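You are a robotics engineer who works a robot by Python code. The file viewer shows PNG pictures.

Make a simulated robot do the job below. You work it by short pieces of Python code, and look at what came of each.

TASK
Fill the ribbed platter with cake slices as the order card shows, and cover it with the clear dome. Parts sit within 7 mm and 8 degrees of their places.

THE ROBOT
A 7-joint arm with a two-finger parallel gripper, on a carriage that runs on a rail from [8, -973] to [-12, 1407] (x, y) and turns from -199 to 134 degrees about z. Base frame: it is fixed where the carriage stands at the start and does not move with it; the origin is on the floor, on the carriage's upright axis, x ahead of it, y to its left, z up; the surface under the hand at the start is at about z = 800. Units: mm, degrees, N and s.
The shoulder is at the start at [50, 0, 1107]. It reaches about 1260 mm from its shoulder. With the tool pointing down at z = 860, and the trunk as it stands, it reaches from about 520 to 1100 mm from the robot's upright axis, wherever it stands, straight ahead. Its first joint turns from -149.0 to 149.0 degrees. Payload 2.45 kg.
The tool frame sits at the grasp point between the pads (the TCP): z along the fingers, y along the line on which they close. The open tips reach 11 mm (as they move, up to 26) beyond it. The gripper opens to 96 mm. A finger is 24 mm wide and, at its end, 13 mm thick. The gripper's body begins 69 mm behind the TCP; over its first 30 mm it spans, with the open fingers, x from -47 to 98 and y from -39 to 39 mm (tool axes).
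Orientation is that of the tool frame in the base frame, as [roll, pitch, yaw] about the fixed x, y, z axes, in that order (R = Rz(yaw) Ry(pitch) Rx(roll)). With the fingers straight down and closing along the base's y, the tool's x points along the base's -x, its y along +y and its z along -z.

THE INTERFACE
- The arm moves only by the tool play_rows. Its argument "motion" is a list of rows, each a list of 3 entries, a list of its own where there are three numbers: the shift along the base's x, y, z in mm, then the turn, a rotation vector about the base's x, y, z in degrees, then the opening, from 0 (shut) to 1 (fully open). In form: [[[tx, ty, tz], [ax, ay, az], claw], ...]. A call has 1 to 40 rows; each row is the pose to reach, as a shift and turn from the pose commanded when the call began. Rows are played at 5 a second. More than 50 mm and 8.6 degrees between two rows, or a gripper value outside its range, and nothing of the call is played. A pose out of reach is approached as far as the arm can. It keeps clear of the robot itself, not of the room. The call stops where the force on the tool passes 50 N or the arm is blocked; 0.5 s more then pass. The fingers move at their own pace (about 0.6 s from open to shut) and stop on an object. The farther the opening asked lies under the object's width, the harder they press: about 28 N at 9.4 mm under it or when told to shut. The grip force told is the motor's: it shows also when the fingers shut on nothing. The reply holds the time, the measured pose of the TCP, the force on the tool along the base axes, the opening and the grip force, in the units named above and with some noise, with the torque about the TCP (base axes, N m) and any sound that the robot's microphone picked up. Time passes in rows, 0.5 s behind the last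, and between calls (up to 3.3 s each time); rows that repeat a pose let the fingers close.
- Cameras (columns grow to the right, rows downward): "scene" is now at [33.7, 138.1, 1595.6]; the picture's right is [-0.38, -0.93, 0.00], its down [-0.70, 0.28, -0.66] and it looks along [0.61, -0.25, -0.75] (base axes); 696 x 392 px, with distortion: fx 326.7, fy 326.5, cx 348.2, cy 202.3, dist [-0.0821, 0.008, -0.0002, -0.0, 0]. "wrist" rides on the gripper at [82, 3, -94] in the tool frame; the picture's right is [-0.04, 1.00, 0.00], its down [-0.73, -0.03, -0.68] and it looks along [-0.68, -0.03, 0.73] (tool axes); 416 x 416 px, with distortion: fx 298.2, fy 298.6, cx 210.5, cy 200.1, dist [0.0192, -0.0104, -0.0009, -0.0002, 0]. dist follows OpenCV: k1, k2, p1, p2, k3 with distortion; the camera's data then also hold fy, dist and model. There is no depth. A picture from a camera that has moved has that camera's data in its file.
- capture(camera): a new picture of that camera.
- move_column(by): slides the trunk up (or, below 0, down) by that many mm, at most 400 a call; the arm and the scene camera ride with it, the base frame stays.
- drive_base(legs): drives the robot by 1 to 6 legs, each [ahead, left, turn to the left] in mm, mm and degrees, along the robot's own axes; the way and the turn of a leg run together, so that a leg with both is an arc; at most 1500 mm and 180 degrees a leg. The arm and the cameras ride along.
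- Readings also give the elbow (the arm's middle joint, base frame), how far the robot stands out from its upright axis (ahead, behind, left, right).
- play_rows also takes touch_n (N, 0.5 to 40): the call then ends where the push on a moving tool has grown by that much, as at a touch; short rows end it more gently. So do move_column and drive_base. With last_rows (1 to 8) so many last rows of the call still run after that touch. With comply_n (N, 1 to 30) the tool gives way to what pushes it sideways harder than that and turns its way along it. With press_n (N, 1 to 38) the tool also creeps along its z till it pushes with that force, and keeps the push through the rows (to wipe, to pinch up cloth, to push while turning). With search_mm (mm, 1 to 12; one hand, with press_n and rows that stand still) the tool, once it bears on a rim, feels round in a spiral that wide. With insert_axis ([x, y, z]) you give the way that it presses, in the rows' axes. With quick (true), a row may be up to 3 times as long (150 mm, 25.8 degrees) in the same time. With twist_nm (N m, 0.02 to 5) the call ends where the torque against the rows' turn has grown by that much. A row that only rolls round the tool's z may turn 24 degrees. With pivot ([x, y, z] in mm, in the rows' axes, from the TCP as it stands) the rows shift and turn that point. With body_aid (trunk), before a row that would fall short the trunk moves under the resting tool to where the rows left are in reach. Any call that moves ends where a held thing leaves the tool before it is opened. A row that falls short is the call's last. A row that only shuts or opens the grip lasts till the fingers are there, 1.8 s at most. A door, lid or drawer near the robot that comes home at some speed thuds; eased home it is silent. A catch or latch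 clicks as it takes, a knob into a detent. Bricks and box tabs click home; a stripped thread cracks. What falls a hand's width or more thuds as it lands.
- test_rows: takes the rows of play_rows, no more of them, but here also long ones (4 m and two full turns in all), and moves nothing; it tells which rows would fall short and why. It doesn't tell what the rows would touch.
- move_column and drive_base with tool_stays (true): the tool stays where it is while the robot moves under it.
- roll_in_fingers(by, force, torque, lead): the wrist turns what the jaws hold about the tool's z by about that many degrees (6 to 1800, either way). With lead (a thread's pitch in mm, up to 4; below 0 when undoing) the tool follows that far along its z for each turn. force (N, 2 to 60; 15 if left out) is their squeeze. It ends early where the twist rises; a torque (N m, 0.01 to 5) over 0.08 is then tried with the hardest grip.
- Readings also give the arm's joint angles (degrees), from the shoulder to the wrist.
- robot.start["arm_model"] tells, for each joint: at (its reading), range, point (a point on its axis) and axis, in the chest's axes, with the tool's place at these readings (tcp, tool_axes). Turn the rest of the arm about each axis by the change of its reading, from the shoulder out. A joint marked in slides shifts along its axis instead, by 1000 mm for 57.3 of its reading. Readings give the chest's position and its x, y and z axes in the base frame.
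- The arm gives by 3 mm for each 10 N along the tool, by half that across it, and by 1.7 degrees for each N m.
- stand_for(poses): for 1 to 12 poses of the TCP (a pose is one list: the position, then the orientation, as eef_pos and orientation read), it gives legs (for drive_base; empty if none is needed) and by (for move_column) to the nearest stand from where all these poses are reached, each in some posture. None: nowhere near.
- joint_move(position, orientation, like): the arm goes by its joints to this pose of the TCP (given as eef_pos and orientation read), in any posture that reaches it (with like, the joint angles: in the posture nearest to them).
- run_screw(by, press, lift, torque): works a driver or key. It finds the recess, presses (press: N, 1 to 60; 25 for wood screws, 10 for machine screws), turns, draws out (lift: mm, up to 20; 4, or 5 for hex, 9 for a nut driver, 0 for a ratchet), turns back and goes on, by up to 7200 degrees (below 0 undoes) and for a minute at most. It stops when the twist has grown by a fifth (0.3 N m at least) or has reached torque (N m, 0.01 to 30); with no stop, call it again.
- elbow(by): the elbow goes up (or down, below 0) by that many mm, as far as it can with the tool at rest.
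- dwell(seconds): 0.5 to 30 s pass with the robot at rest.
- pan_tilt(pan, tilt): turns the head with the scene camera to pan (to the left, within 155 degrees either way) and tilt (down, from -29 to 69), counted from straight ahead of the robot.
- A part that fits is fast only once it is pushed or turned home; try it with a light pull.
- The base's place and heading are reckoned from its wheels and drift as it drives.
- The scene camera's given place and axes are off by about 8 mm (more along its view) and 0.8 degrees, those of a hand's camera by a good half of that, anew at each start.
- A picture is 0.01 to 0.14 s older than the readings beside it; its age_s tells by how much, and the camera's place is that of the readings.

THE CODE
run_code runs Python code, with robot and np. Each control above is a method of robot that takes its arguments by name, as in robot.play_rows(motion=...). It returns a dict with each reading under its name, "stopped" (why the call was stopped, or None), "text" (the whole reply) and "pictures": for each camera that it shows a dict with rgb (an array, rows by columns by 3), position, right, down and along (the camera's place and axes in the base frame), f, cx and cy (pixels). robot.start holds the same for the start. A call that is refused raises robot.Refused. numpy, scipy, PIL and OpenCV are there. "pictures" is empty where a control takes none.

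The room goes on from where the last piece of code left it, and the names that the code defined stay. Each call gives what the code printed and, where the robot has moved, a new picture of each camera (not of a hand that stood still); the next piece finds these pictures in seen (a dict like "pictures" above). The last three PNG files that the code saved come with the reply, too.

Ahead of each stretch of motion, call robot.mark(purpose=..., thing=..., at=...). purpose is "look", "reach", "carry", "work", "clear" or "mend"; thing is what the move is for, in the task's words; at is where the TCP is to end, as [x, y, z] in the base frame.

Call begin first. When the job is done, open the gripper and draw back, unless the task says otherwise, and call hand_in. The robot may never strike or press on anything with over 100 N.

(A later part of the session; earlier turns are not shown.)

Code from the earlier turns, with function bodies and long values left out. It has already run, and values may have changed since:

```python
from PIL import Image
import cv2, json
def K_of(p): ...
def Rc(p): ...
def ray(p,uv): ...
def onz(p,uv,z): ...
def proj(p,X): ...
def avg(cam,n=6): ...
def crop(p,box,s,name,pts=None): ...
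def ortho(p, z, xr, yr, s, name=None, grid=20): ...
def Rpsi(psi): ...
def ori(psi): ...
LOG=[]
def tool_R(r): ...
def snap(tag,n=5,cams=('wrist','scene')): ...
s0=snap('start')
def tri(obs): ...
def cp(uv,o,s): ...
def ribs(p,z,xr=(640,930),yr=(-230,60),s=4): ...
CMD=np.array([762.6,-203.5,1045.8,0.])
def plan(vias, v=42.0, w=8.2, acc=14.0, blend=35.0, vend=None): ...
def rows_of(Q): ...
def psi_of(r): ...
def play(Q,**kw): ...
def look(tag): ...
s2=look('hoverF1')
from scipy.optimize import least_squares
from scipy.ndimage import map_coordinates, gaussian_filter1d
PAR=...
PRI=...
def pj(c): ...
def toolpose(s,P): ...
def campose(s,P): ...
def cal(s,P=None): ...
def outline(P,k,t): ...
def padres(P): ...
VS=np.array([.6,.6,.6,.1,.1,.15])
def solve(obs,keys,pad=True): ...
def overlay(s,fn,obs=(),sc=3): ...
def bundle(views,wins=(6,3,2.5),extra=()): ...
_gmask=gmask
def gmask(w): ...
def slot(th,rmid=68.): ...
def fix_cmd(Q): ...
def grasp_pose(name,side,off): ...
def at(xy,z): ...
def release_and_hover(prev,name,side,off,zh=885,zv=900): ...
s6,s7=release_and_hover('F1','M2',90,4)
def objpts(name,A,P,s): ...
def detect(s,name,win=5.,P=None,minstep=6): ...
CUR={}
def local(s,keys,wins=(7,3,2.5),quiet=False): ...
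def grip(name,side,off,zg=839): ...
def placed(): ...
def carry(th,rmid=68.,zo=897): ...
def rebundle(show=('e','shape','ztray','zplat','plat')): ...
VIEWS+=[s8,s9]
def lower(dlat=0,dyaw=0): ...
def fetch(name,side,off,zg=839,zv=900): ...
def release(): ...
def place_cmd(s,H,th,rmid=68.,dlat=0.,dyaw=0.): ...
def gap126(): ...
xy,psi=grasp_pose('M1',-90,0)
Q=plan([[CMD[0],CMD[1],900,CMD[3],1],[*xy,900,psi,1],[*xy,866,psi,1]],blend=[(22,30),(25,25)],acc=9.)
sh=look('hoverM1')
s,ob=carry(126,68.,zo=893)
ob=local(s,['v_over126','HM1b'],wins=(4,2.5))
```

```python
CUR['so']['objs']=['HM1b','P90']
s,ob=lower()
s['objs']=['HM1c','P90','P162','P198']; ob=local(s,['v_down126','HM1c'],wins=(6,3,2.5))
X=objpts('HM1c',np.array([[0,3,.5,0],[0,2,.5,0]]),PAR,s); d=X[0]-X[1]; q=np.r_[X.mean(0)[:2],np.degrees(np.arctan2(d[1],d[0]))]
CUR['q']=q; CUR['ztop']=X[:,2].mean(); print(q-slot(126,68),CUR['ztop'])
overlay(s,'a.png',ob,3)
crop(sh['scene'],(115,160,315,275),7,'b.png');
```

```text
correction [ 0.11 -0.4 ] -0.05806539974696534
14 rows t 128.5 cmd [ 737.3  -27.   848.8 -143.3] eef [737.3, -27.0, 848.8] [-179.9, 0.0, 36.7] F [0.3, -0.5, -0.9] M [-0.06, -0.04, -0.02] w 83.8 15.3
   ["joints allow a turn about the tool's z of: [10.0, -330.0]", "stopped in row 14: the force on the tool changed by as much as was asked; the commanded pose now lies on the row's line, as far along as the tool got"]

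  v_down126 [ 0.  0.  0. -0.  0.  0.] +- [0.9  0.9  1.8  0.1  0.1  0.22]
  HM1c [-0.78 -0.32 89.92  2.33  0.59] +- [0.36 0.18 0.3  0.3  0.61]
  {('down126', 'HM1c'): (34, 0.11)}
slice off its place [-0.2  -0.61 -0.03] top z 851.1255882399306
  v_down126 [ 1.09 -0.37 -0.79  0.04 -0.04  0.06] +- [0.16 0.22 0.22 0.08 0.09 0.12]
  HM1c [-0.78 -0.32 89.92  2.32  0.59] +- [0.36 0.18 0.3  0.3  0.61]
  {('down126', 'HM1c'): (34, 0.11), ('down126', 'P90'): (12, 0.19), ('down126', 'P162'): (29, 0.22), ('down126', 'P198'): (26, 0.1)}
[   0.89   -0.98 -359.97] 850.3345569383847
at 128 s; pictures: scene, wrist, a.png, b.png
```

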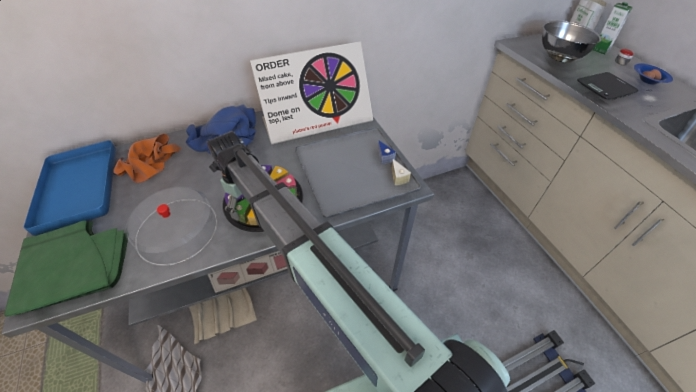

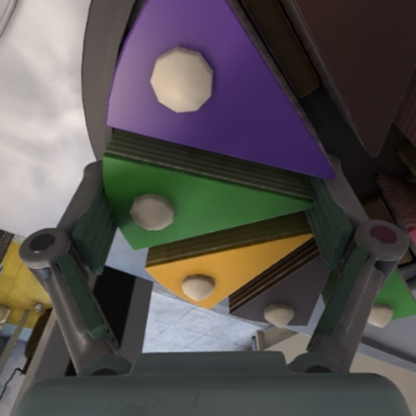

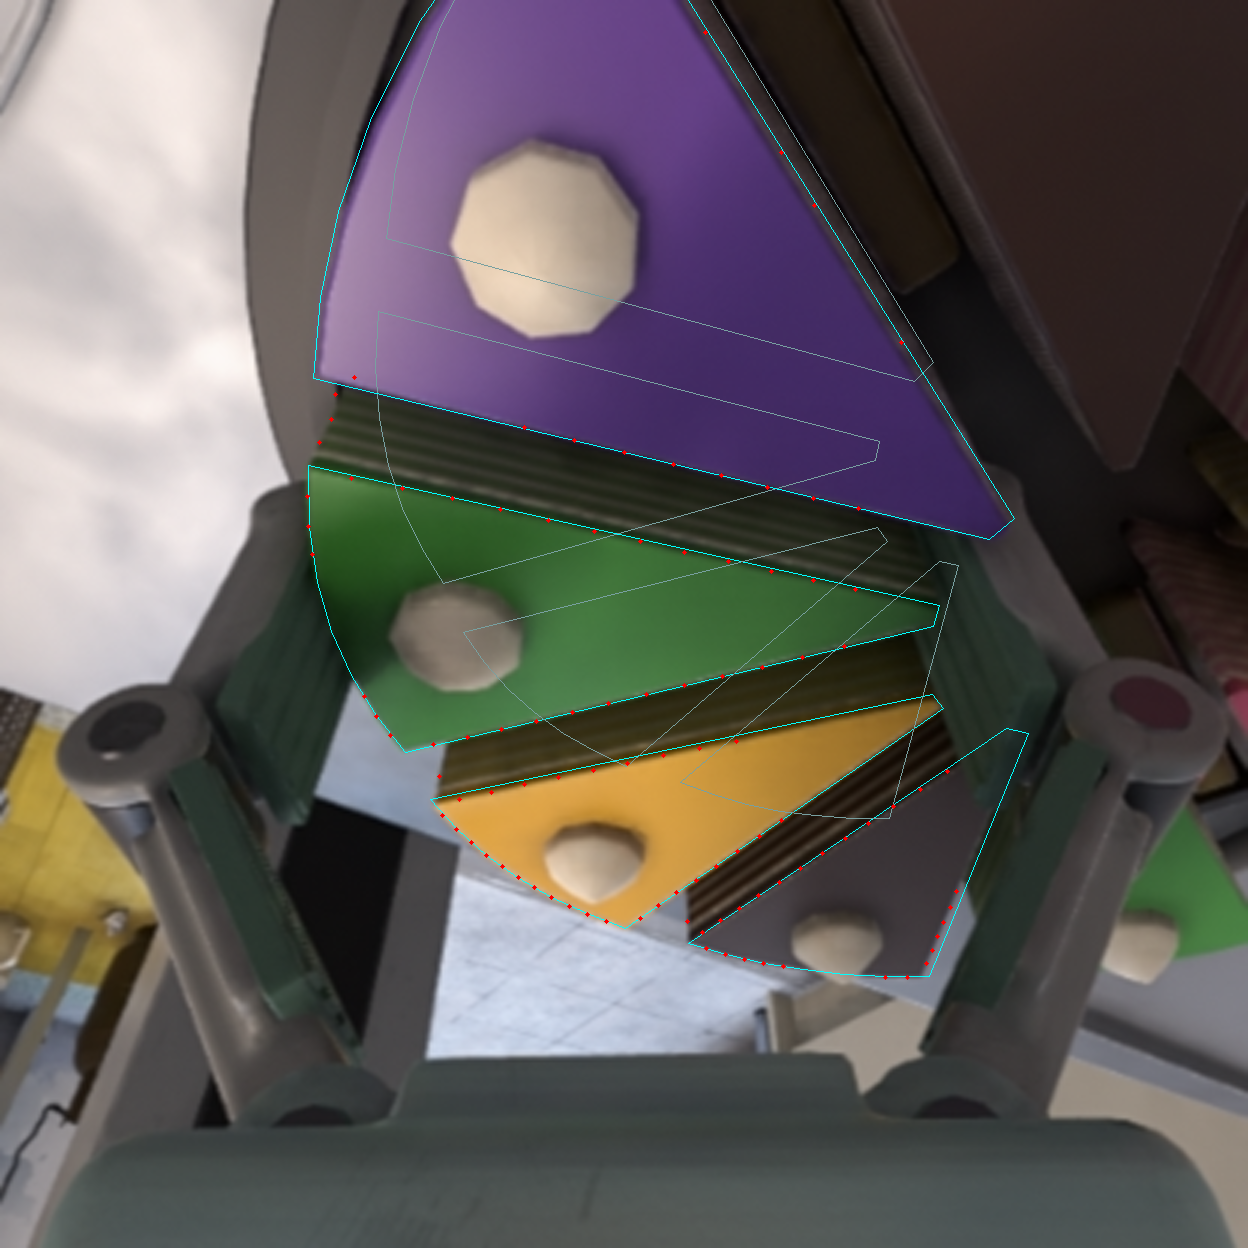

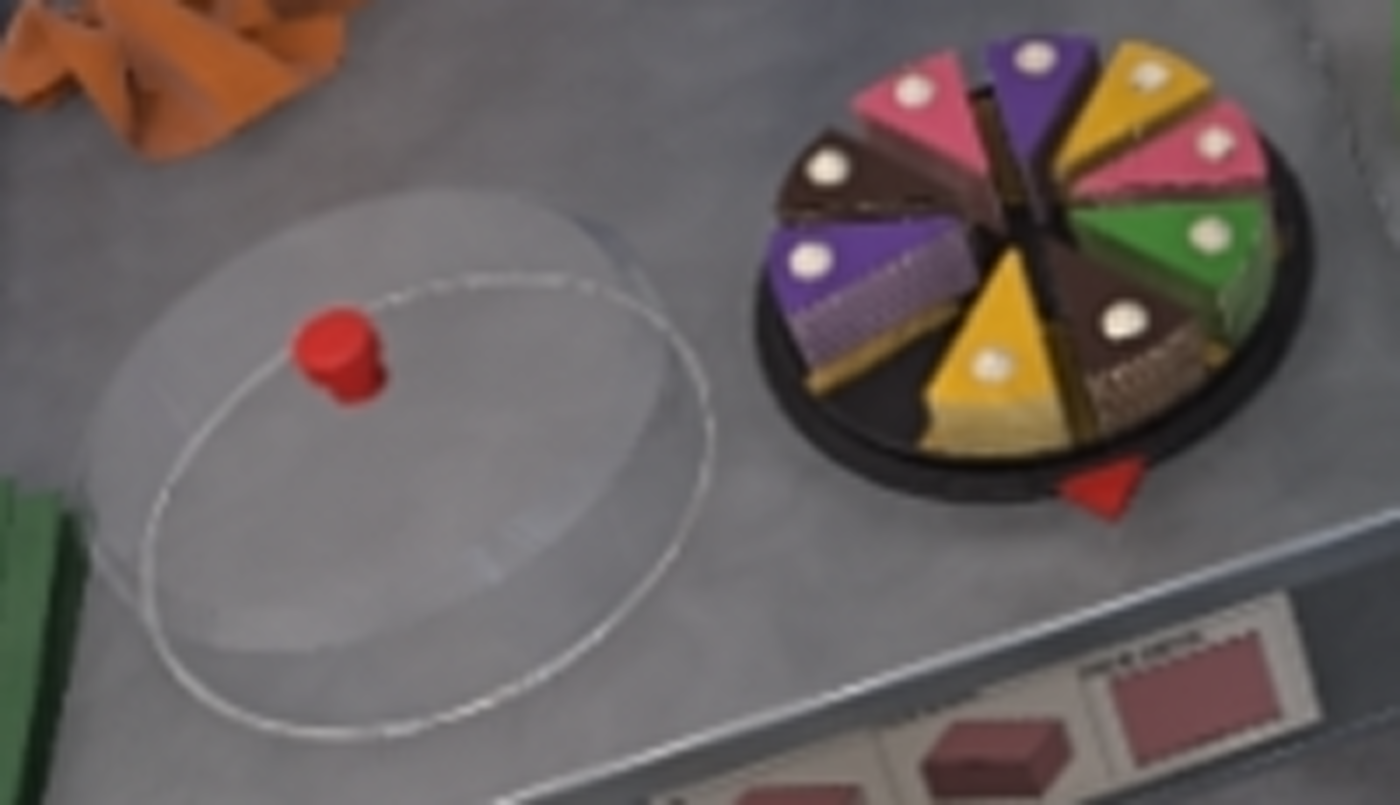

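```python
BY={s['tag']:s for s in LOG}
def circ(c,th): return np.c_[c[0]+c[2]*np.cos(th),c[1]+c[2]*np.sin(th),np.full(len(th),c[3])]
def ridge(s,c,win,kind='ridge',thr=1.5,mask=True):
    o,R=campose(s,PAR); th=np.radians(np.arange(0,360,2.)); X=circ(c,th); cc=(X-o)@R
    ok=(cc[:,2]>20)&(np.hypot(cc[:,0],cc[:,1])<1.1*cc[:,2]); cc[~ok]=[0,0,1]; uv=pj(cc)
    tt=pj(cc+(circ(c,th+.001)-X)@R)-uv; n=np.c_[-tt[:,1],tt[:,0]]; n/=np.linalg.norm(n,axis=1,keepdims=True)
    iu=np.clip(uv.round().astype(int),0,415); ok&=(uv>5).all(1)&(uv<410).all(1)&(cv2.dilate(_gmask(s['r'].get('grip_width',96.4)),np.ones((9,9),np.uint8))[iu[:,1],iu[:,0]]==0)
    ds=np.arange(-win-3,win+3.01,.25); pts=uv[:,None]+n[:,None]*ds[None,:,None]; tg=np.c_[n[:,1],-n[:,0]]; img=s['wrist']['rgb'].mean(2)
    pr=np.mean([map_coordinates(img,[pts[...,1]+k*tg[:,1:2],pts[...,0]+k*tg[:,0:1]],order=1,mode='nearest') for k in(-2,-1,0,1,2)],0)
    g=(gaussian_filter1d(pr,2,axis=1)-gaussian_filter1d(pr,8,axis=1)) if kind=='ridge' else abs(gaussian_filter1d(pr,2.5,axis=1,order=1))*4
    j=np.argmax(g*(abs(ds)<=win),1); ok&=g[np.arange(len(j)),j]>thr
    return s,th[ok],(uv+n*ds[j][:,None])[ok],n[ok]
def fitcirc(views,c,wins=(10,4,2.5),kind='ridge',sig=(20,20,20,20)):
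    c0=np.array(c,float); c=c0.copy()
    for w in wins:
        ob=[ridge(s,c,w,kind) for s in views]; ob=[o for o in ob if len(o[1])>2]
        def f(c):
            out=[]
            for s,th,uv,n in ob: o,R=campose(s,PAR); out.append(((pj((circ(c,th)-o)@R)-uv)*n).sum(1))
            return out
        c=least_squares(lambda c:np.concatenate(f(c)+[np.repeat((c-c0)/sig/10,100)]),c,loss='cauchy',f_scale=.6).x
    print(c,[(o[0]['tag'],len(e),round(float(np.median(abs(e))),2)) for o,e in zip(ob,f(c))]); return c
DV=[BY[t] for t in('start','overP342','relF1','over90','rel90','over306','over126')]
dome=fitcirc(DV,[760,193,120,801])
# calibrate the scene camera on the ribs and the slices' corners
sc=s2['scene']; print(ribs(sc,815)[:,:2].mean(0))
off=PAR['plat'][:2]-ribs(sc,815)[:,:2].mean(0)
def zon(uv,xy):
    d=ray(sc,cp(uv,(115,160),7))[0]; o=sc['position']+np.r_[off,0]; t=(xy-o[:2])@d[:2]/(d[:2]@d[:2]); return o+t*d
print('knob top',zon((337,342),dome[:2]),'knob foot',zon((357,377),dome[:2]))
print('head dia',np.linalg.norm(np.diff(onz(sc,cp([(296,355),(378,330)],(115,160),7),905),axis=0)))
def drawc(s,cs,fn,sc=3):
    a=cv2.resize(s['wrist']['rgb'],None,fx=sc,fy=sc,interpolation=cv2.INTER_CUBIC); a=(255*(a/255.)**.7).astype(np.uint8); o,R=campose(s,PAR)
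    for c,col in zip(cs,[(255,0,0),(0,255,0),(0,255,255),(255,255,0),(255,0,255),(0,0,255)]):
        cc=(circ(c,np.radians(np.arange(0,360,3.)))-o)@R; cc=cc[(cc[:,2]>10)&(np.hypot(cc[:,0],cc[:,1])<1.2*cc[:,2])]
        for q in ((pj(cc)+.5)*sc-.5).round().astype(int): cv2.circle(a,(int(q[0]),int(q[1])),1,col,-1)
    Image.fromarray(a).save(fn)
pc=PAR['plat'][:2]
cs=[[*pc,112,817],[*pc,116,817],[*pc,126,811],dome,[*dome[:2],dome[2],870]]
drawc(s0,cs,'a.png'); drawc(BY['over90'],cs,'b.png'); drawc(s7,cs,'c.png')
```

```text
[757.93 193.55 121.54 800.54] [('start', 66, 0.25), ('overP342', 50, 0.0), ('relF1', 28, 0.25), ('over90', 34, 0.25), ('rel90', 13, 0.24), ('over126', 9, 0.26)]
[793.76 -84.42]
knob top [757.03 195.99 901.77] knob foot [756.72 196.83 879.97]
head dia 32.83615076125105
at 128 s; pictures: a.png, b.png, c.png
```

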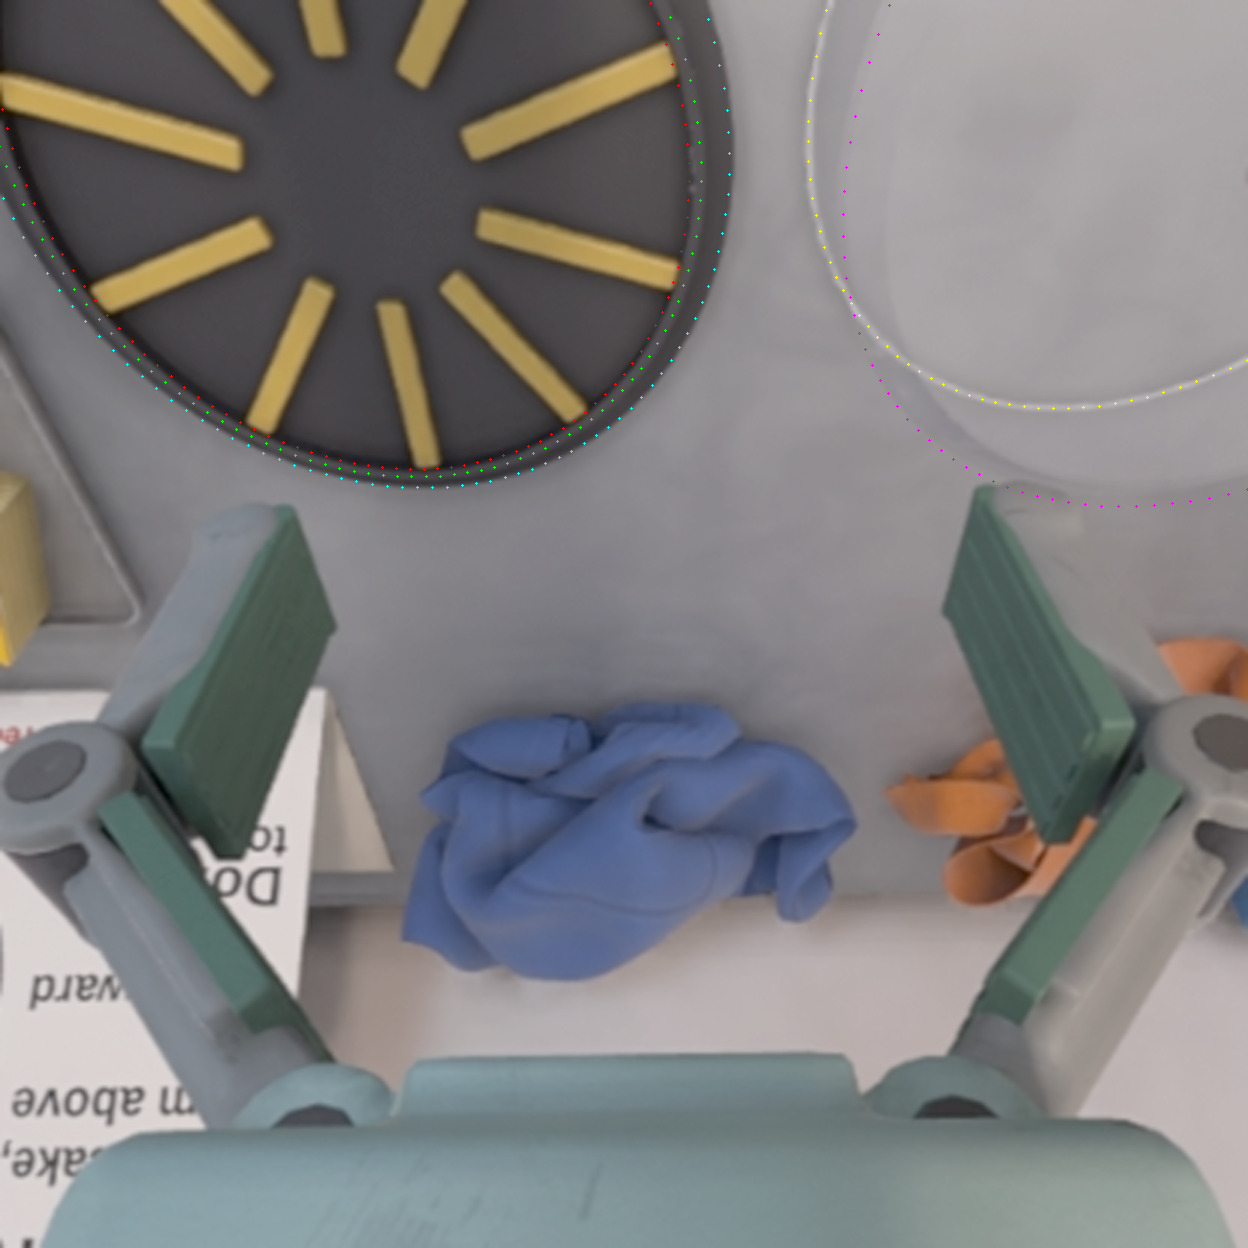

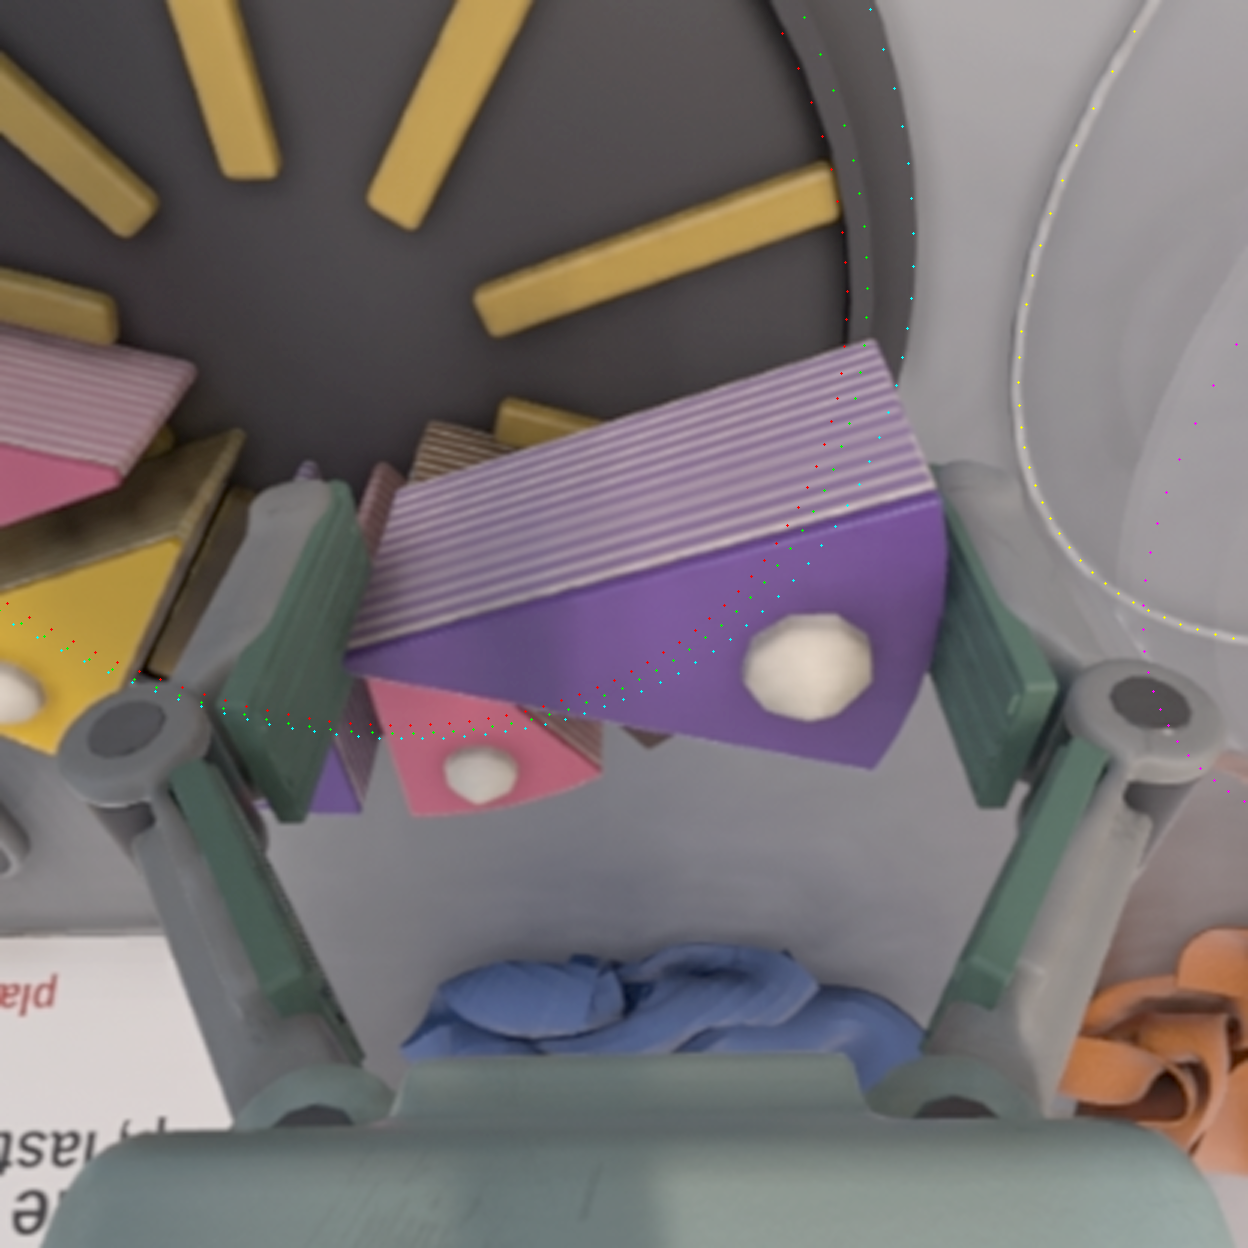

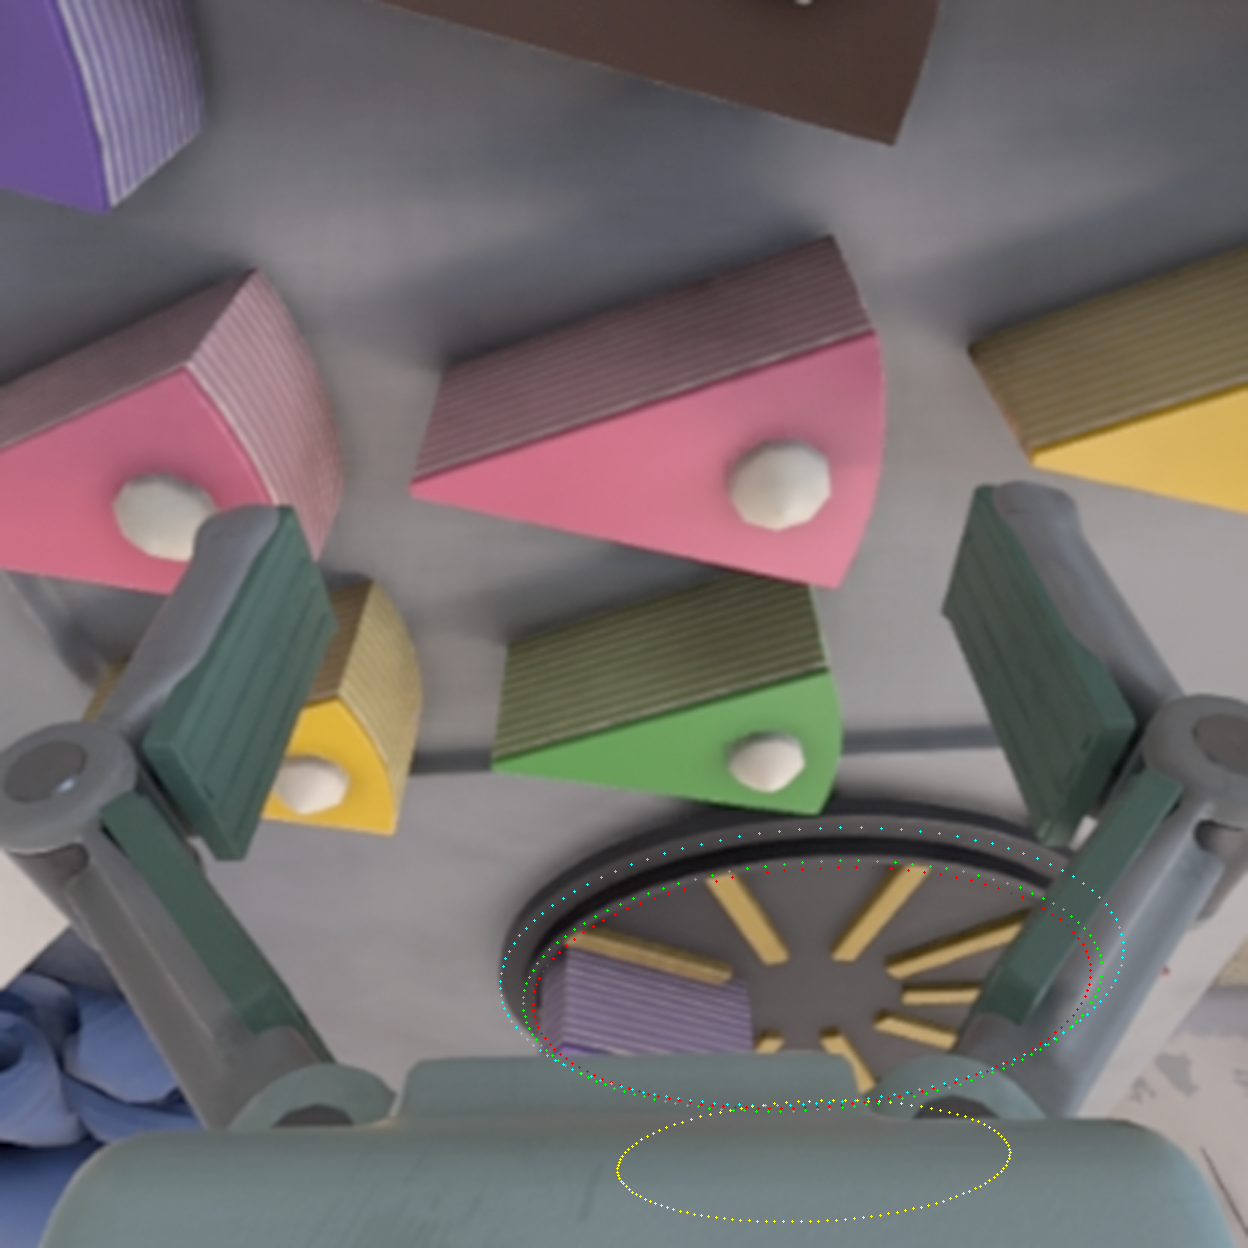

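```python
robot.mark(purpose='clear',thing='green cake slice',at=at(CMD,round(CMD[2],1)))
r=play([[*CMD,1]]); s=look('rel126'); PAR['P126']=CUR['q'].copy(); s['objs']=['P126','P90','P162','P198']; PRI['v_rel126']=(np.zeros(6),VS*[2,2,3,1,1,1.5])
ob=local(s,['v_rel126','P126'],wins=(6,3,2.5)); overlay(s,'a.png',ob,2)
assert r['grip_width']>93
CMD[:3]+=.7*np.clip(PAR['v_rel126'][:3],-1.5,1.5)
robot.mark(purpose='reach',thing='clear dome',at=at(dome,902))
Q=plan([[CMD[0],CMD[1],945,CMD[3],1],[dome[0],dome[1],948,-120,.65]],blend=[(45,45)],acc=9.)
t=robot.test_rows(motion=rows_of(Q))['text']; assert t.startswith('every'),t
play(Q); sd_=look('hoverDome')
d2=fitcirc([sd_],dome,sig=(20,20,.01,.01))
drawc(sd_,[dome,[*dome[:2],15.5,902],[*dome[:2],11,870],[*dome[:2],121.5,866]],'b.png')
crop(sd_['scene'],(115,140,335,275),6,'c.png');
```

```text
1 rows t 129.2 cmd [ 735.96  -27.82  848.8  -143.45] eef [737.3, -27.0, 848.8] [-179.9, 0.0, 36.7] F [0.3, 0.4, -0.2] M [0.0, -0.01, 0.01] w 95.9 0.2
   ['mean force: [-0.23, -0.08, -0.22]', "joints allow a turn about the tool's z of: [10.0, -330.0]"]
  v_rel126 [ 1.54 -0.43 -0.45  0.07 -0.09 -0.05] +- [0.11 0.11 0.13 0.08 0.08 0.09]
  P126 [738.43 -27.36 -53.74] +- [0.16 0.14 0.32]
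  {('rel126', 'P126'): (22, 0.15), ('rel126', 'P90'): (21, 0.47), ('rel126', 'P162'): (32, 0.29), ('rel126', 'P198'): (31, 0.22)}
12 rows t 132.2 cmd [ 757.93  193.55  948.   -120.  ] eef [755.8, 192.7, 945.4] [-179.9, 0.0, 60.1] F [0.1, -0.4, -0.7] M [-0.01, 0.01, 0.01] w 61.4 0.0
   ["joints allow a turn about the tool's z of: [20.0, -320.0]"]
[759.38 193.18 121.54 800.54] [('hoverDome', 72, 0.24)]
at 132 s; pictures: scene, wrist, a.png, b.png, c.png
```

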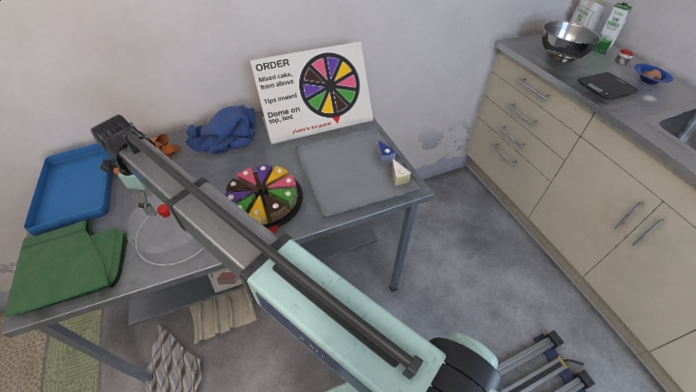

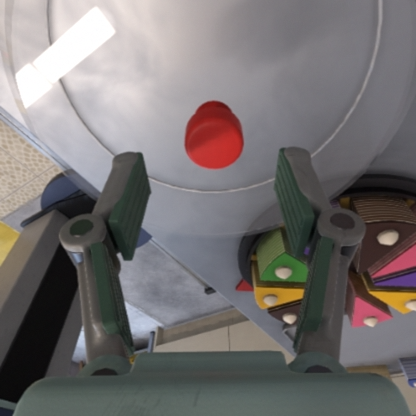

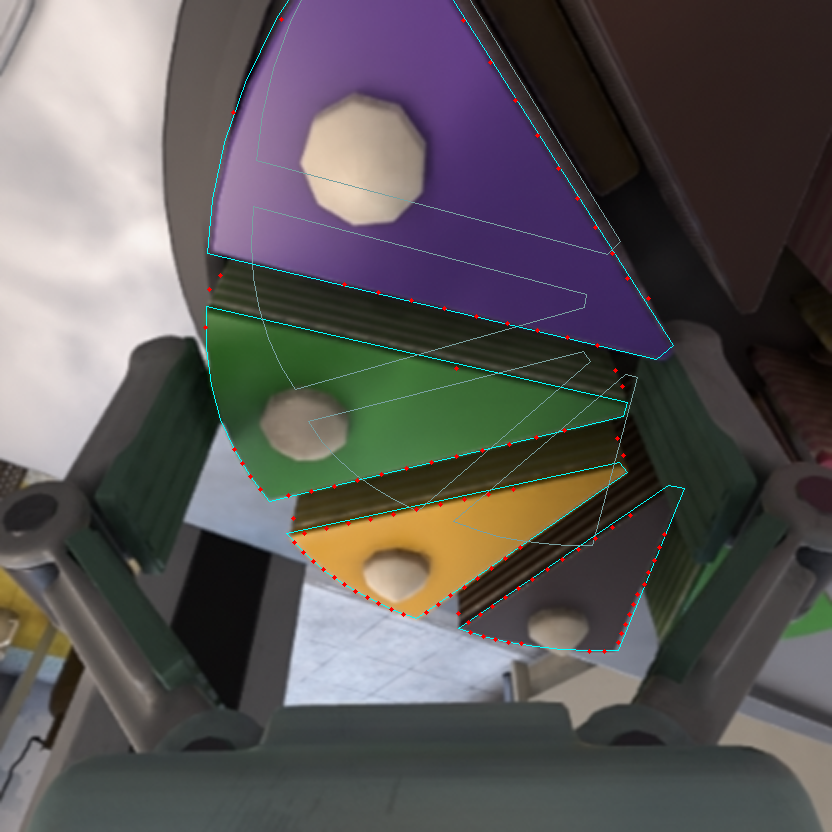

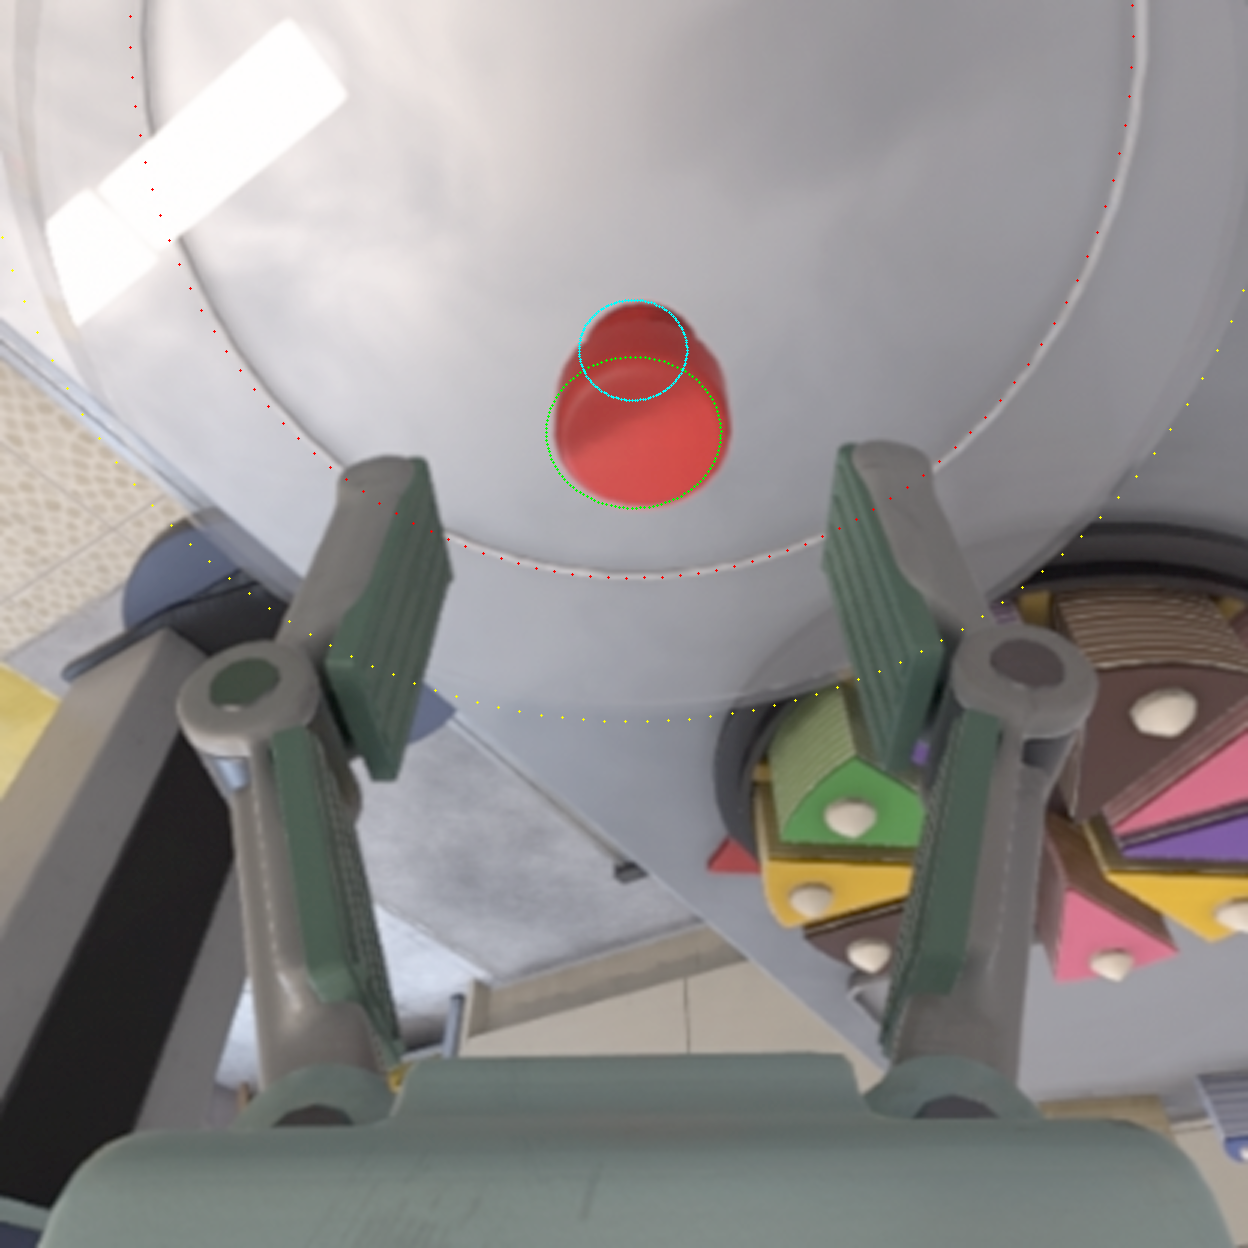

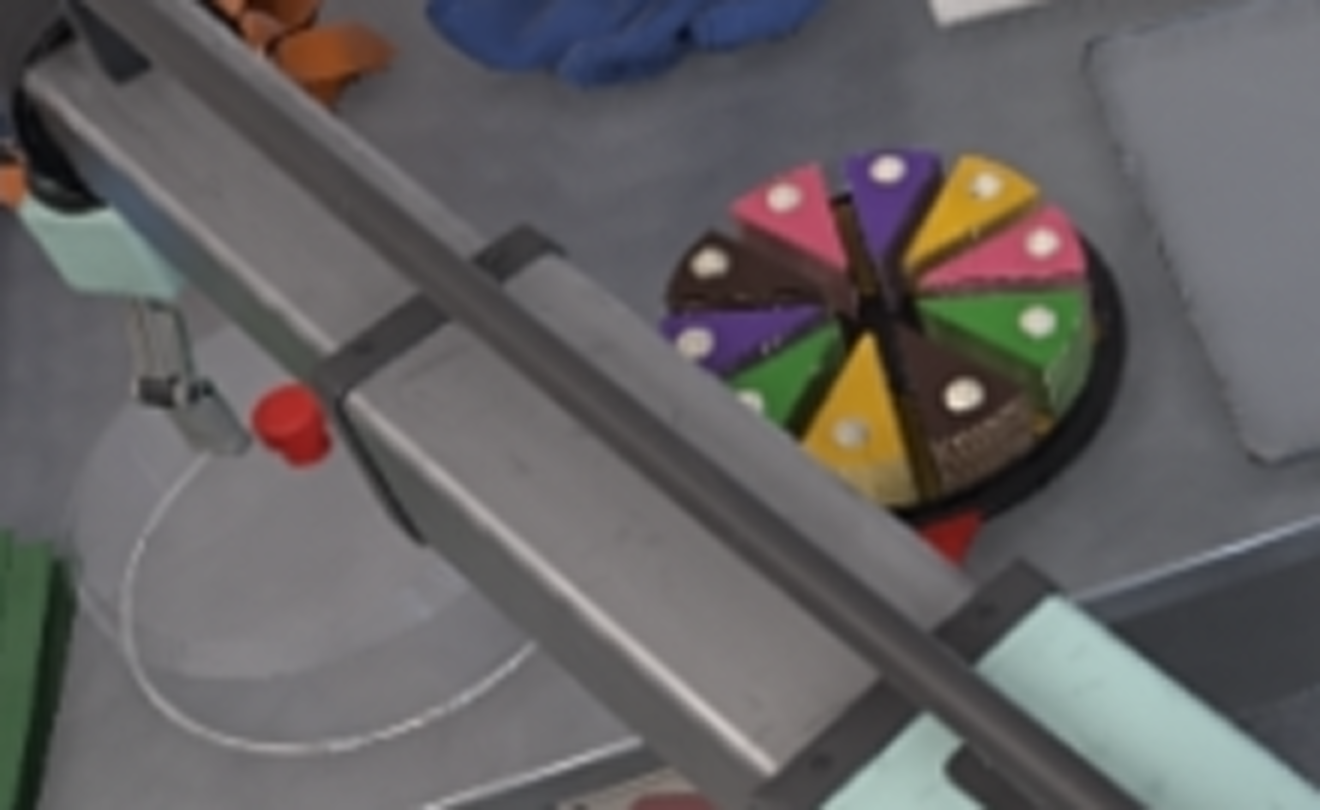

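```python
GD=0.2
xy=d2[:2]
robot.mark(purpose='reach',thing='clear dome',at=at(xy,904))
Q=plan([[*xy,930,-120,.6],[*xy,904,-120,.55]],blend=8.,acc=9.)
r=play(np.r_[Q,[[*xy,904,-120,GD]]])
sg=look('gripDome'); d3=fitcirc([sg],d2,sig=(20,20,.01,2))
print(d3-np.r_[CMD[:2],0,CMD[2]])
drawc(sg,[d3,[*CMD[:2],15.5,902]],'a.png')
```

```text
6 rows t 134.0 cmd [ 759.38  193.18  904.   -120.  ] eef [758.9, 193.2, 903.2] [-179.9, 0.1, 60.1] F [-0.3, 0.3, 0.6] M [0.05, 0.13, 0.06] w 31.4 28.0
   ["joints allow a turn about the tool's z of: [20.0, -320.0]"]
[758.93 192.24 121.54 800.34] [('gripDome', 66, 0.2)]
[  -0.45   -0.94  121.54 -103.66]
at 134 s; pictures: scene, wrist, a.png
```

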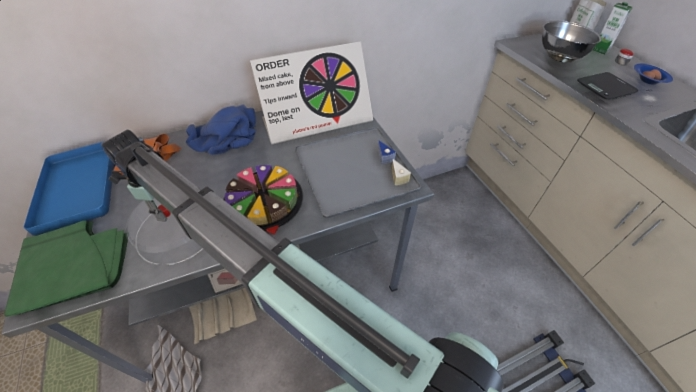

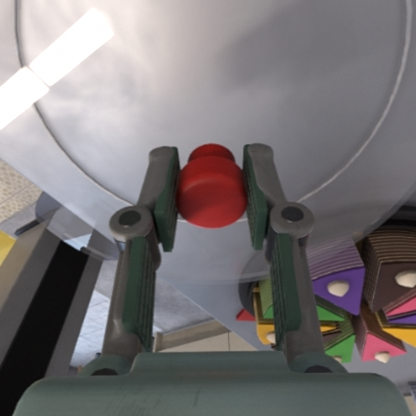

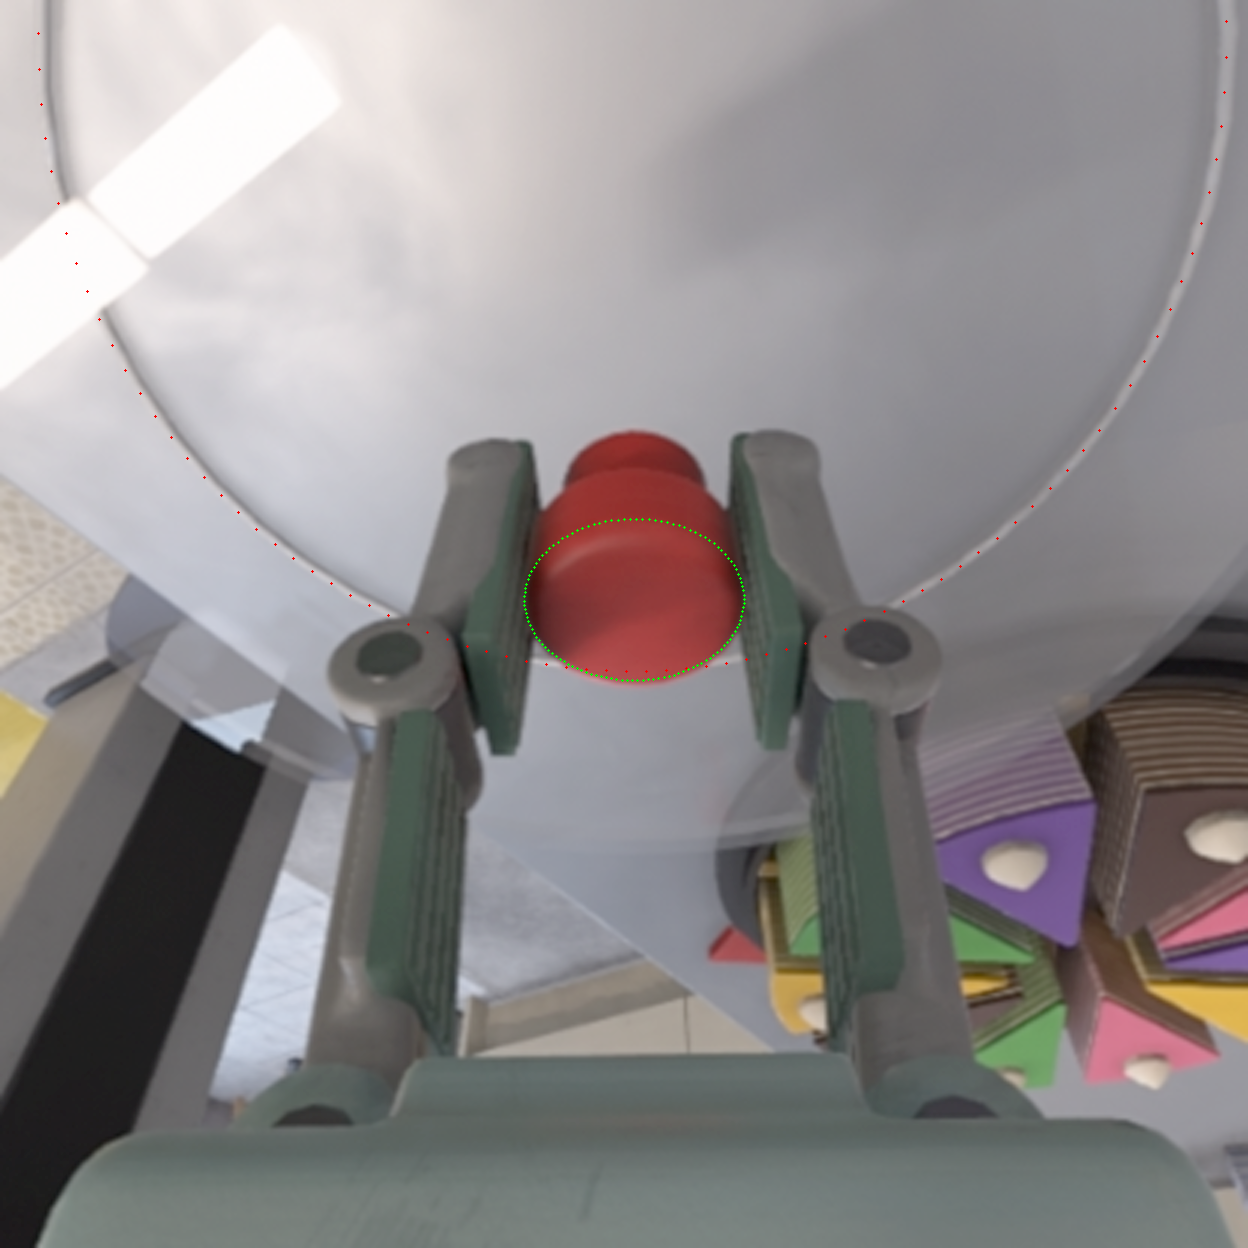

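```python
xy=pc-(d3[:2]-CMD[:2])*.5
robot.mark(purpose='carry',thing='clear dome',at=at(xy,911))
Q=plan([[CMD[0],CMD[1],997,-120,GD],[*xy,997,-120,GD],[*xy,968,-120,GD]],blend=[(35,30),(20,20)],v=32.,acc=7.)
t=robot.test_rows(motion=rows_of(Q))['text']; assert t.startswith('every'),t
r=play(Q); so=look('overDome'); so['objs']=['P126','P162','P198','P234','P270','P306','P342']; PRI['v_overDome']=(np.zeros(6),VS*[3,3,2,1,1,2])
ob=local(so,['v_overDome'],wins=(6,3,2.5)); overlay(so,'a.png',ob,3)
d4=fitcirc([so],[*xy,dome[2],968-103.7],sig=(20,20,.01,1)); print(d4[:2]-pc)
drawc(so,[d4],'b.png')
```

```text
17 rows t 137.9 cmd [ 777.27  -80.68  968.   -120.  ] eef [777.8, -80.8, 966.3] [-179.9, 0.1, 60.1] F [0.2, 0.0, -3.1] M [0.01, 0.0, 0.01] w 31.4 28.3
   ["joints allow a turn about the tool's z of: [40.0, -300.0]"]
  v_overDome [-0.68  0.31 -1.32  0.07  0.05  0.13] +- [0.24 0.22 0.16 0.09 0.09 0.07]
  {('overDome', 'P126'): (29, 0.35), ('overDome', 'P162'): (45, 0.29), ('overDome', 'P198'): (18, 0.29), ('overDome', 'P306'): (36, 0.21), ('overDome', 'P342'): (41, 0.16)}
[775.98 -80.72 121.54 863.02] [('overDome', 67, 0.23)]
[-1.07  0.43]
at 138 s; pictures: scene, wrist, a.png, b.png
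```

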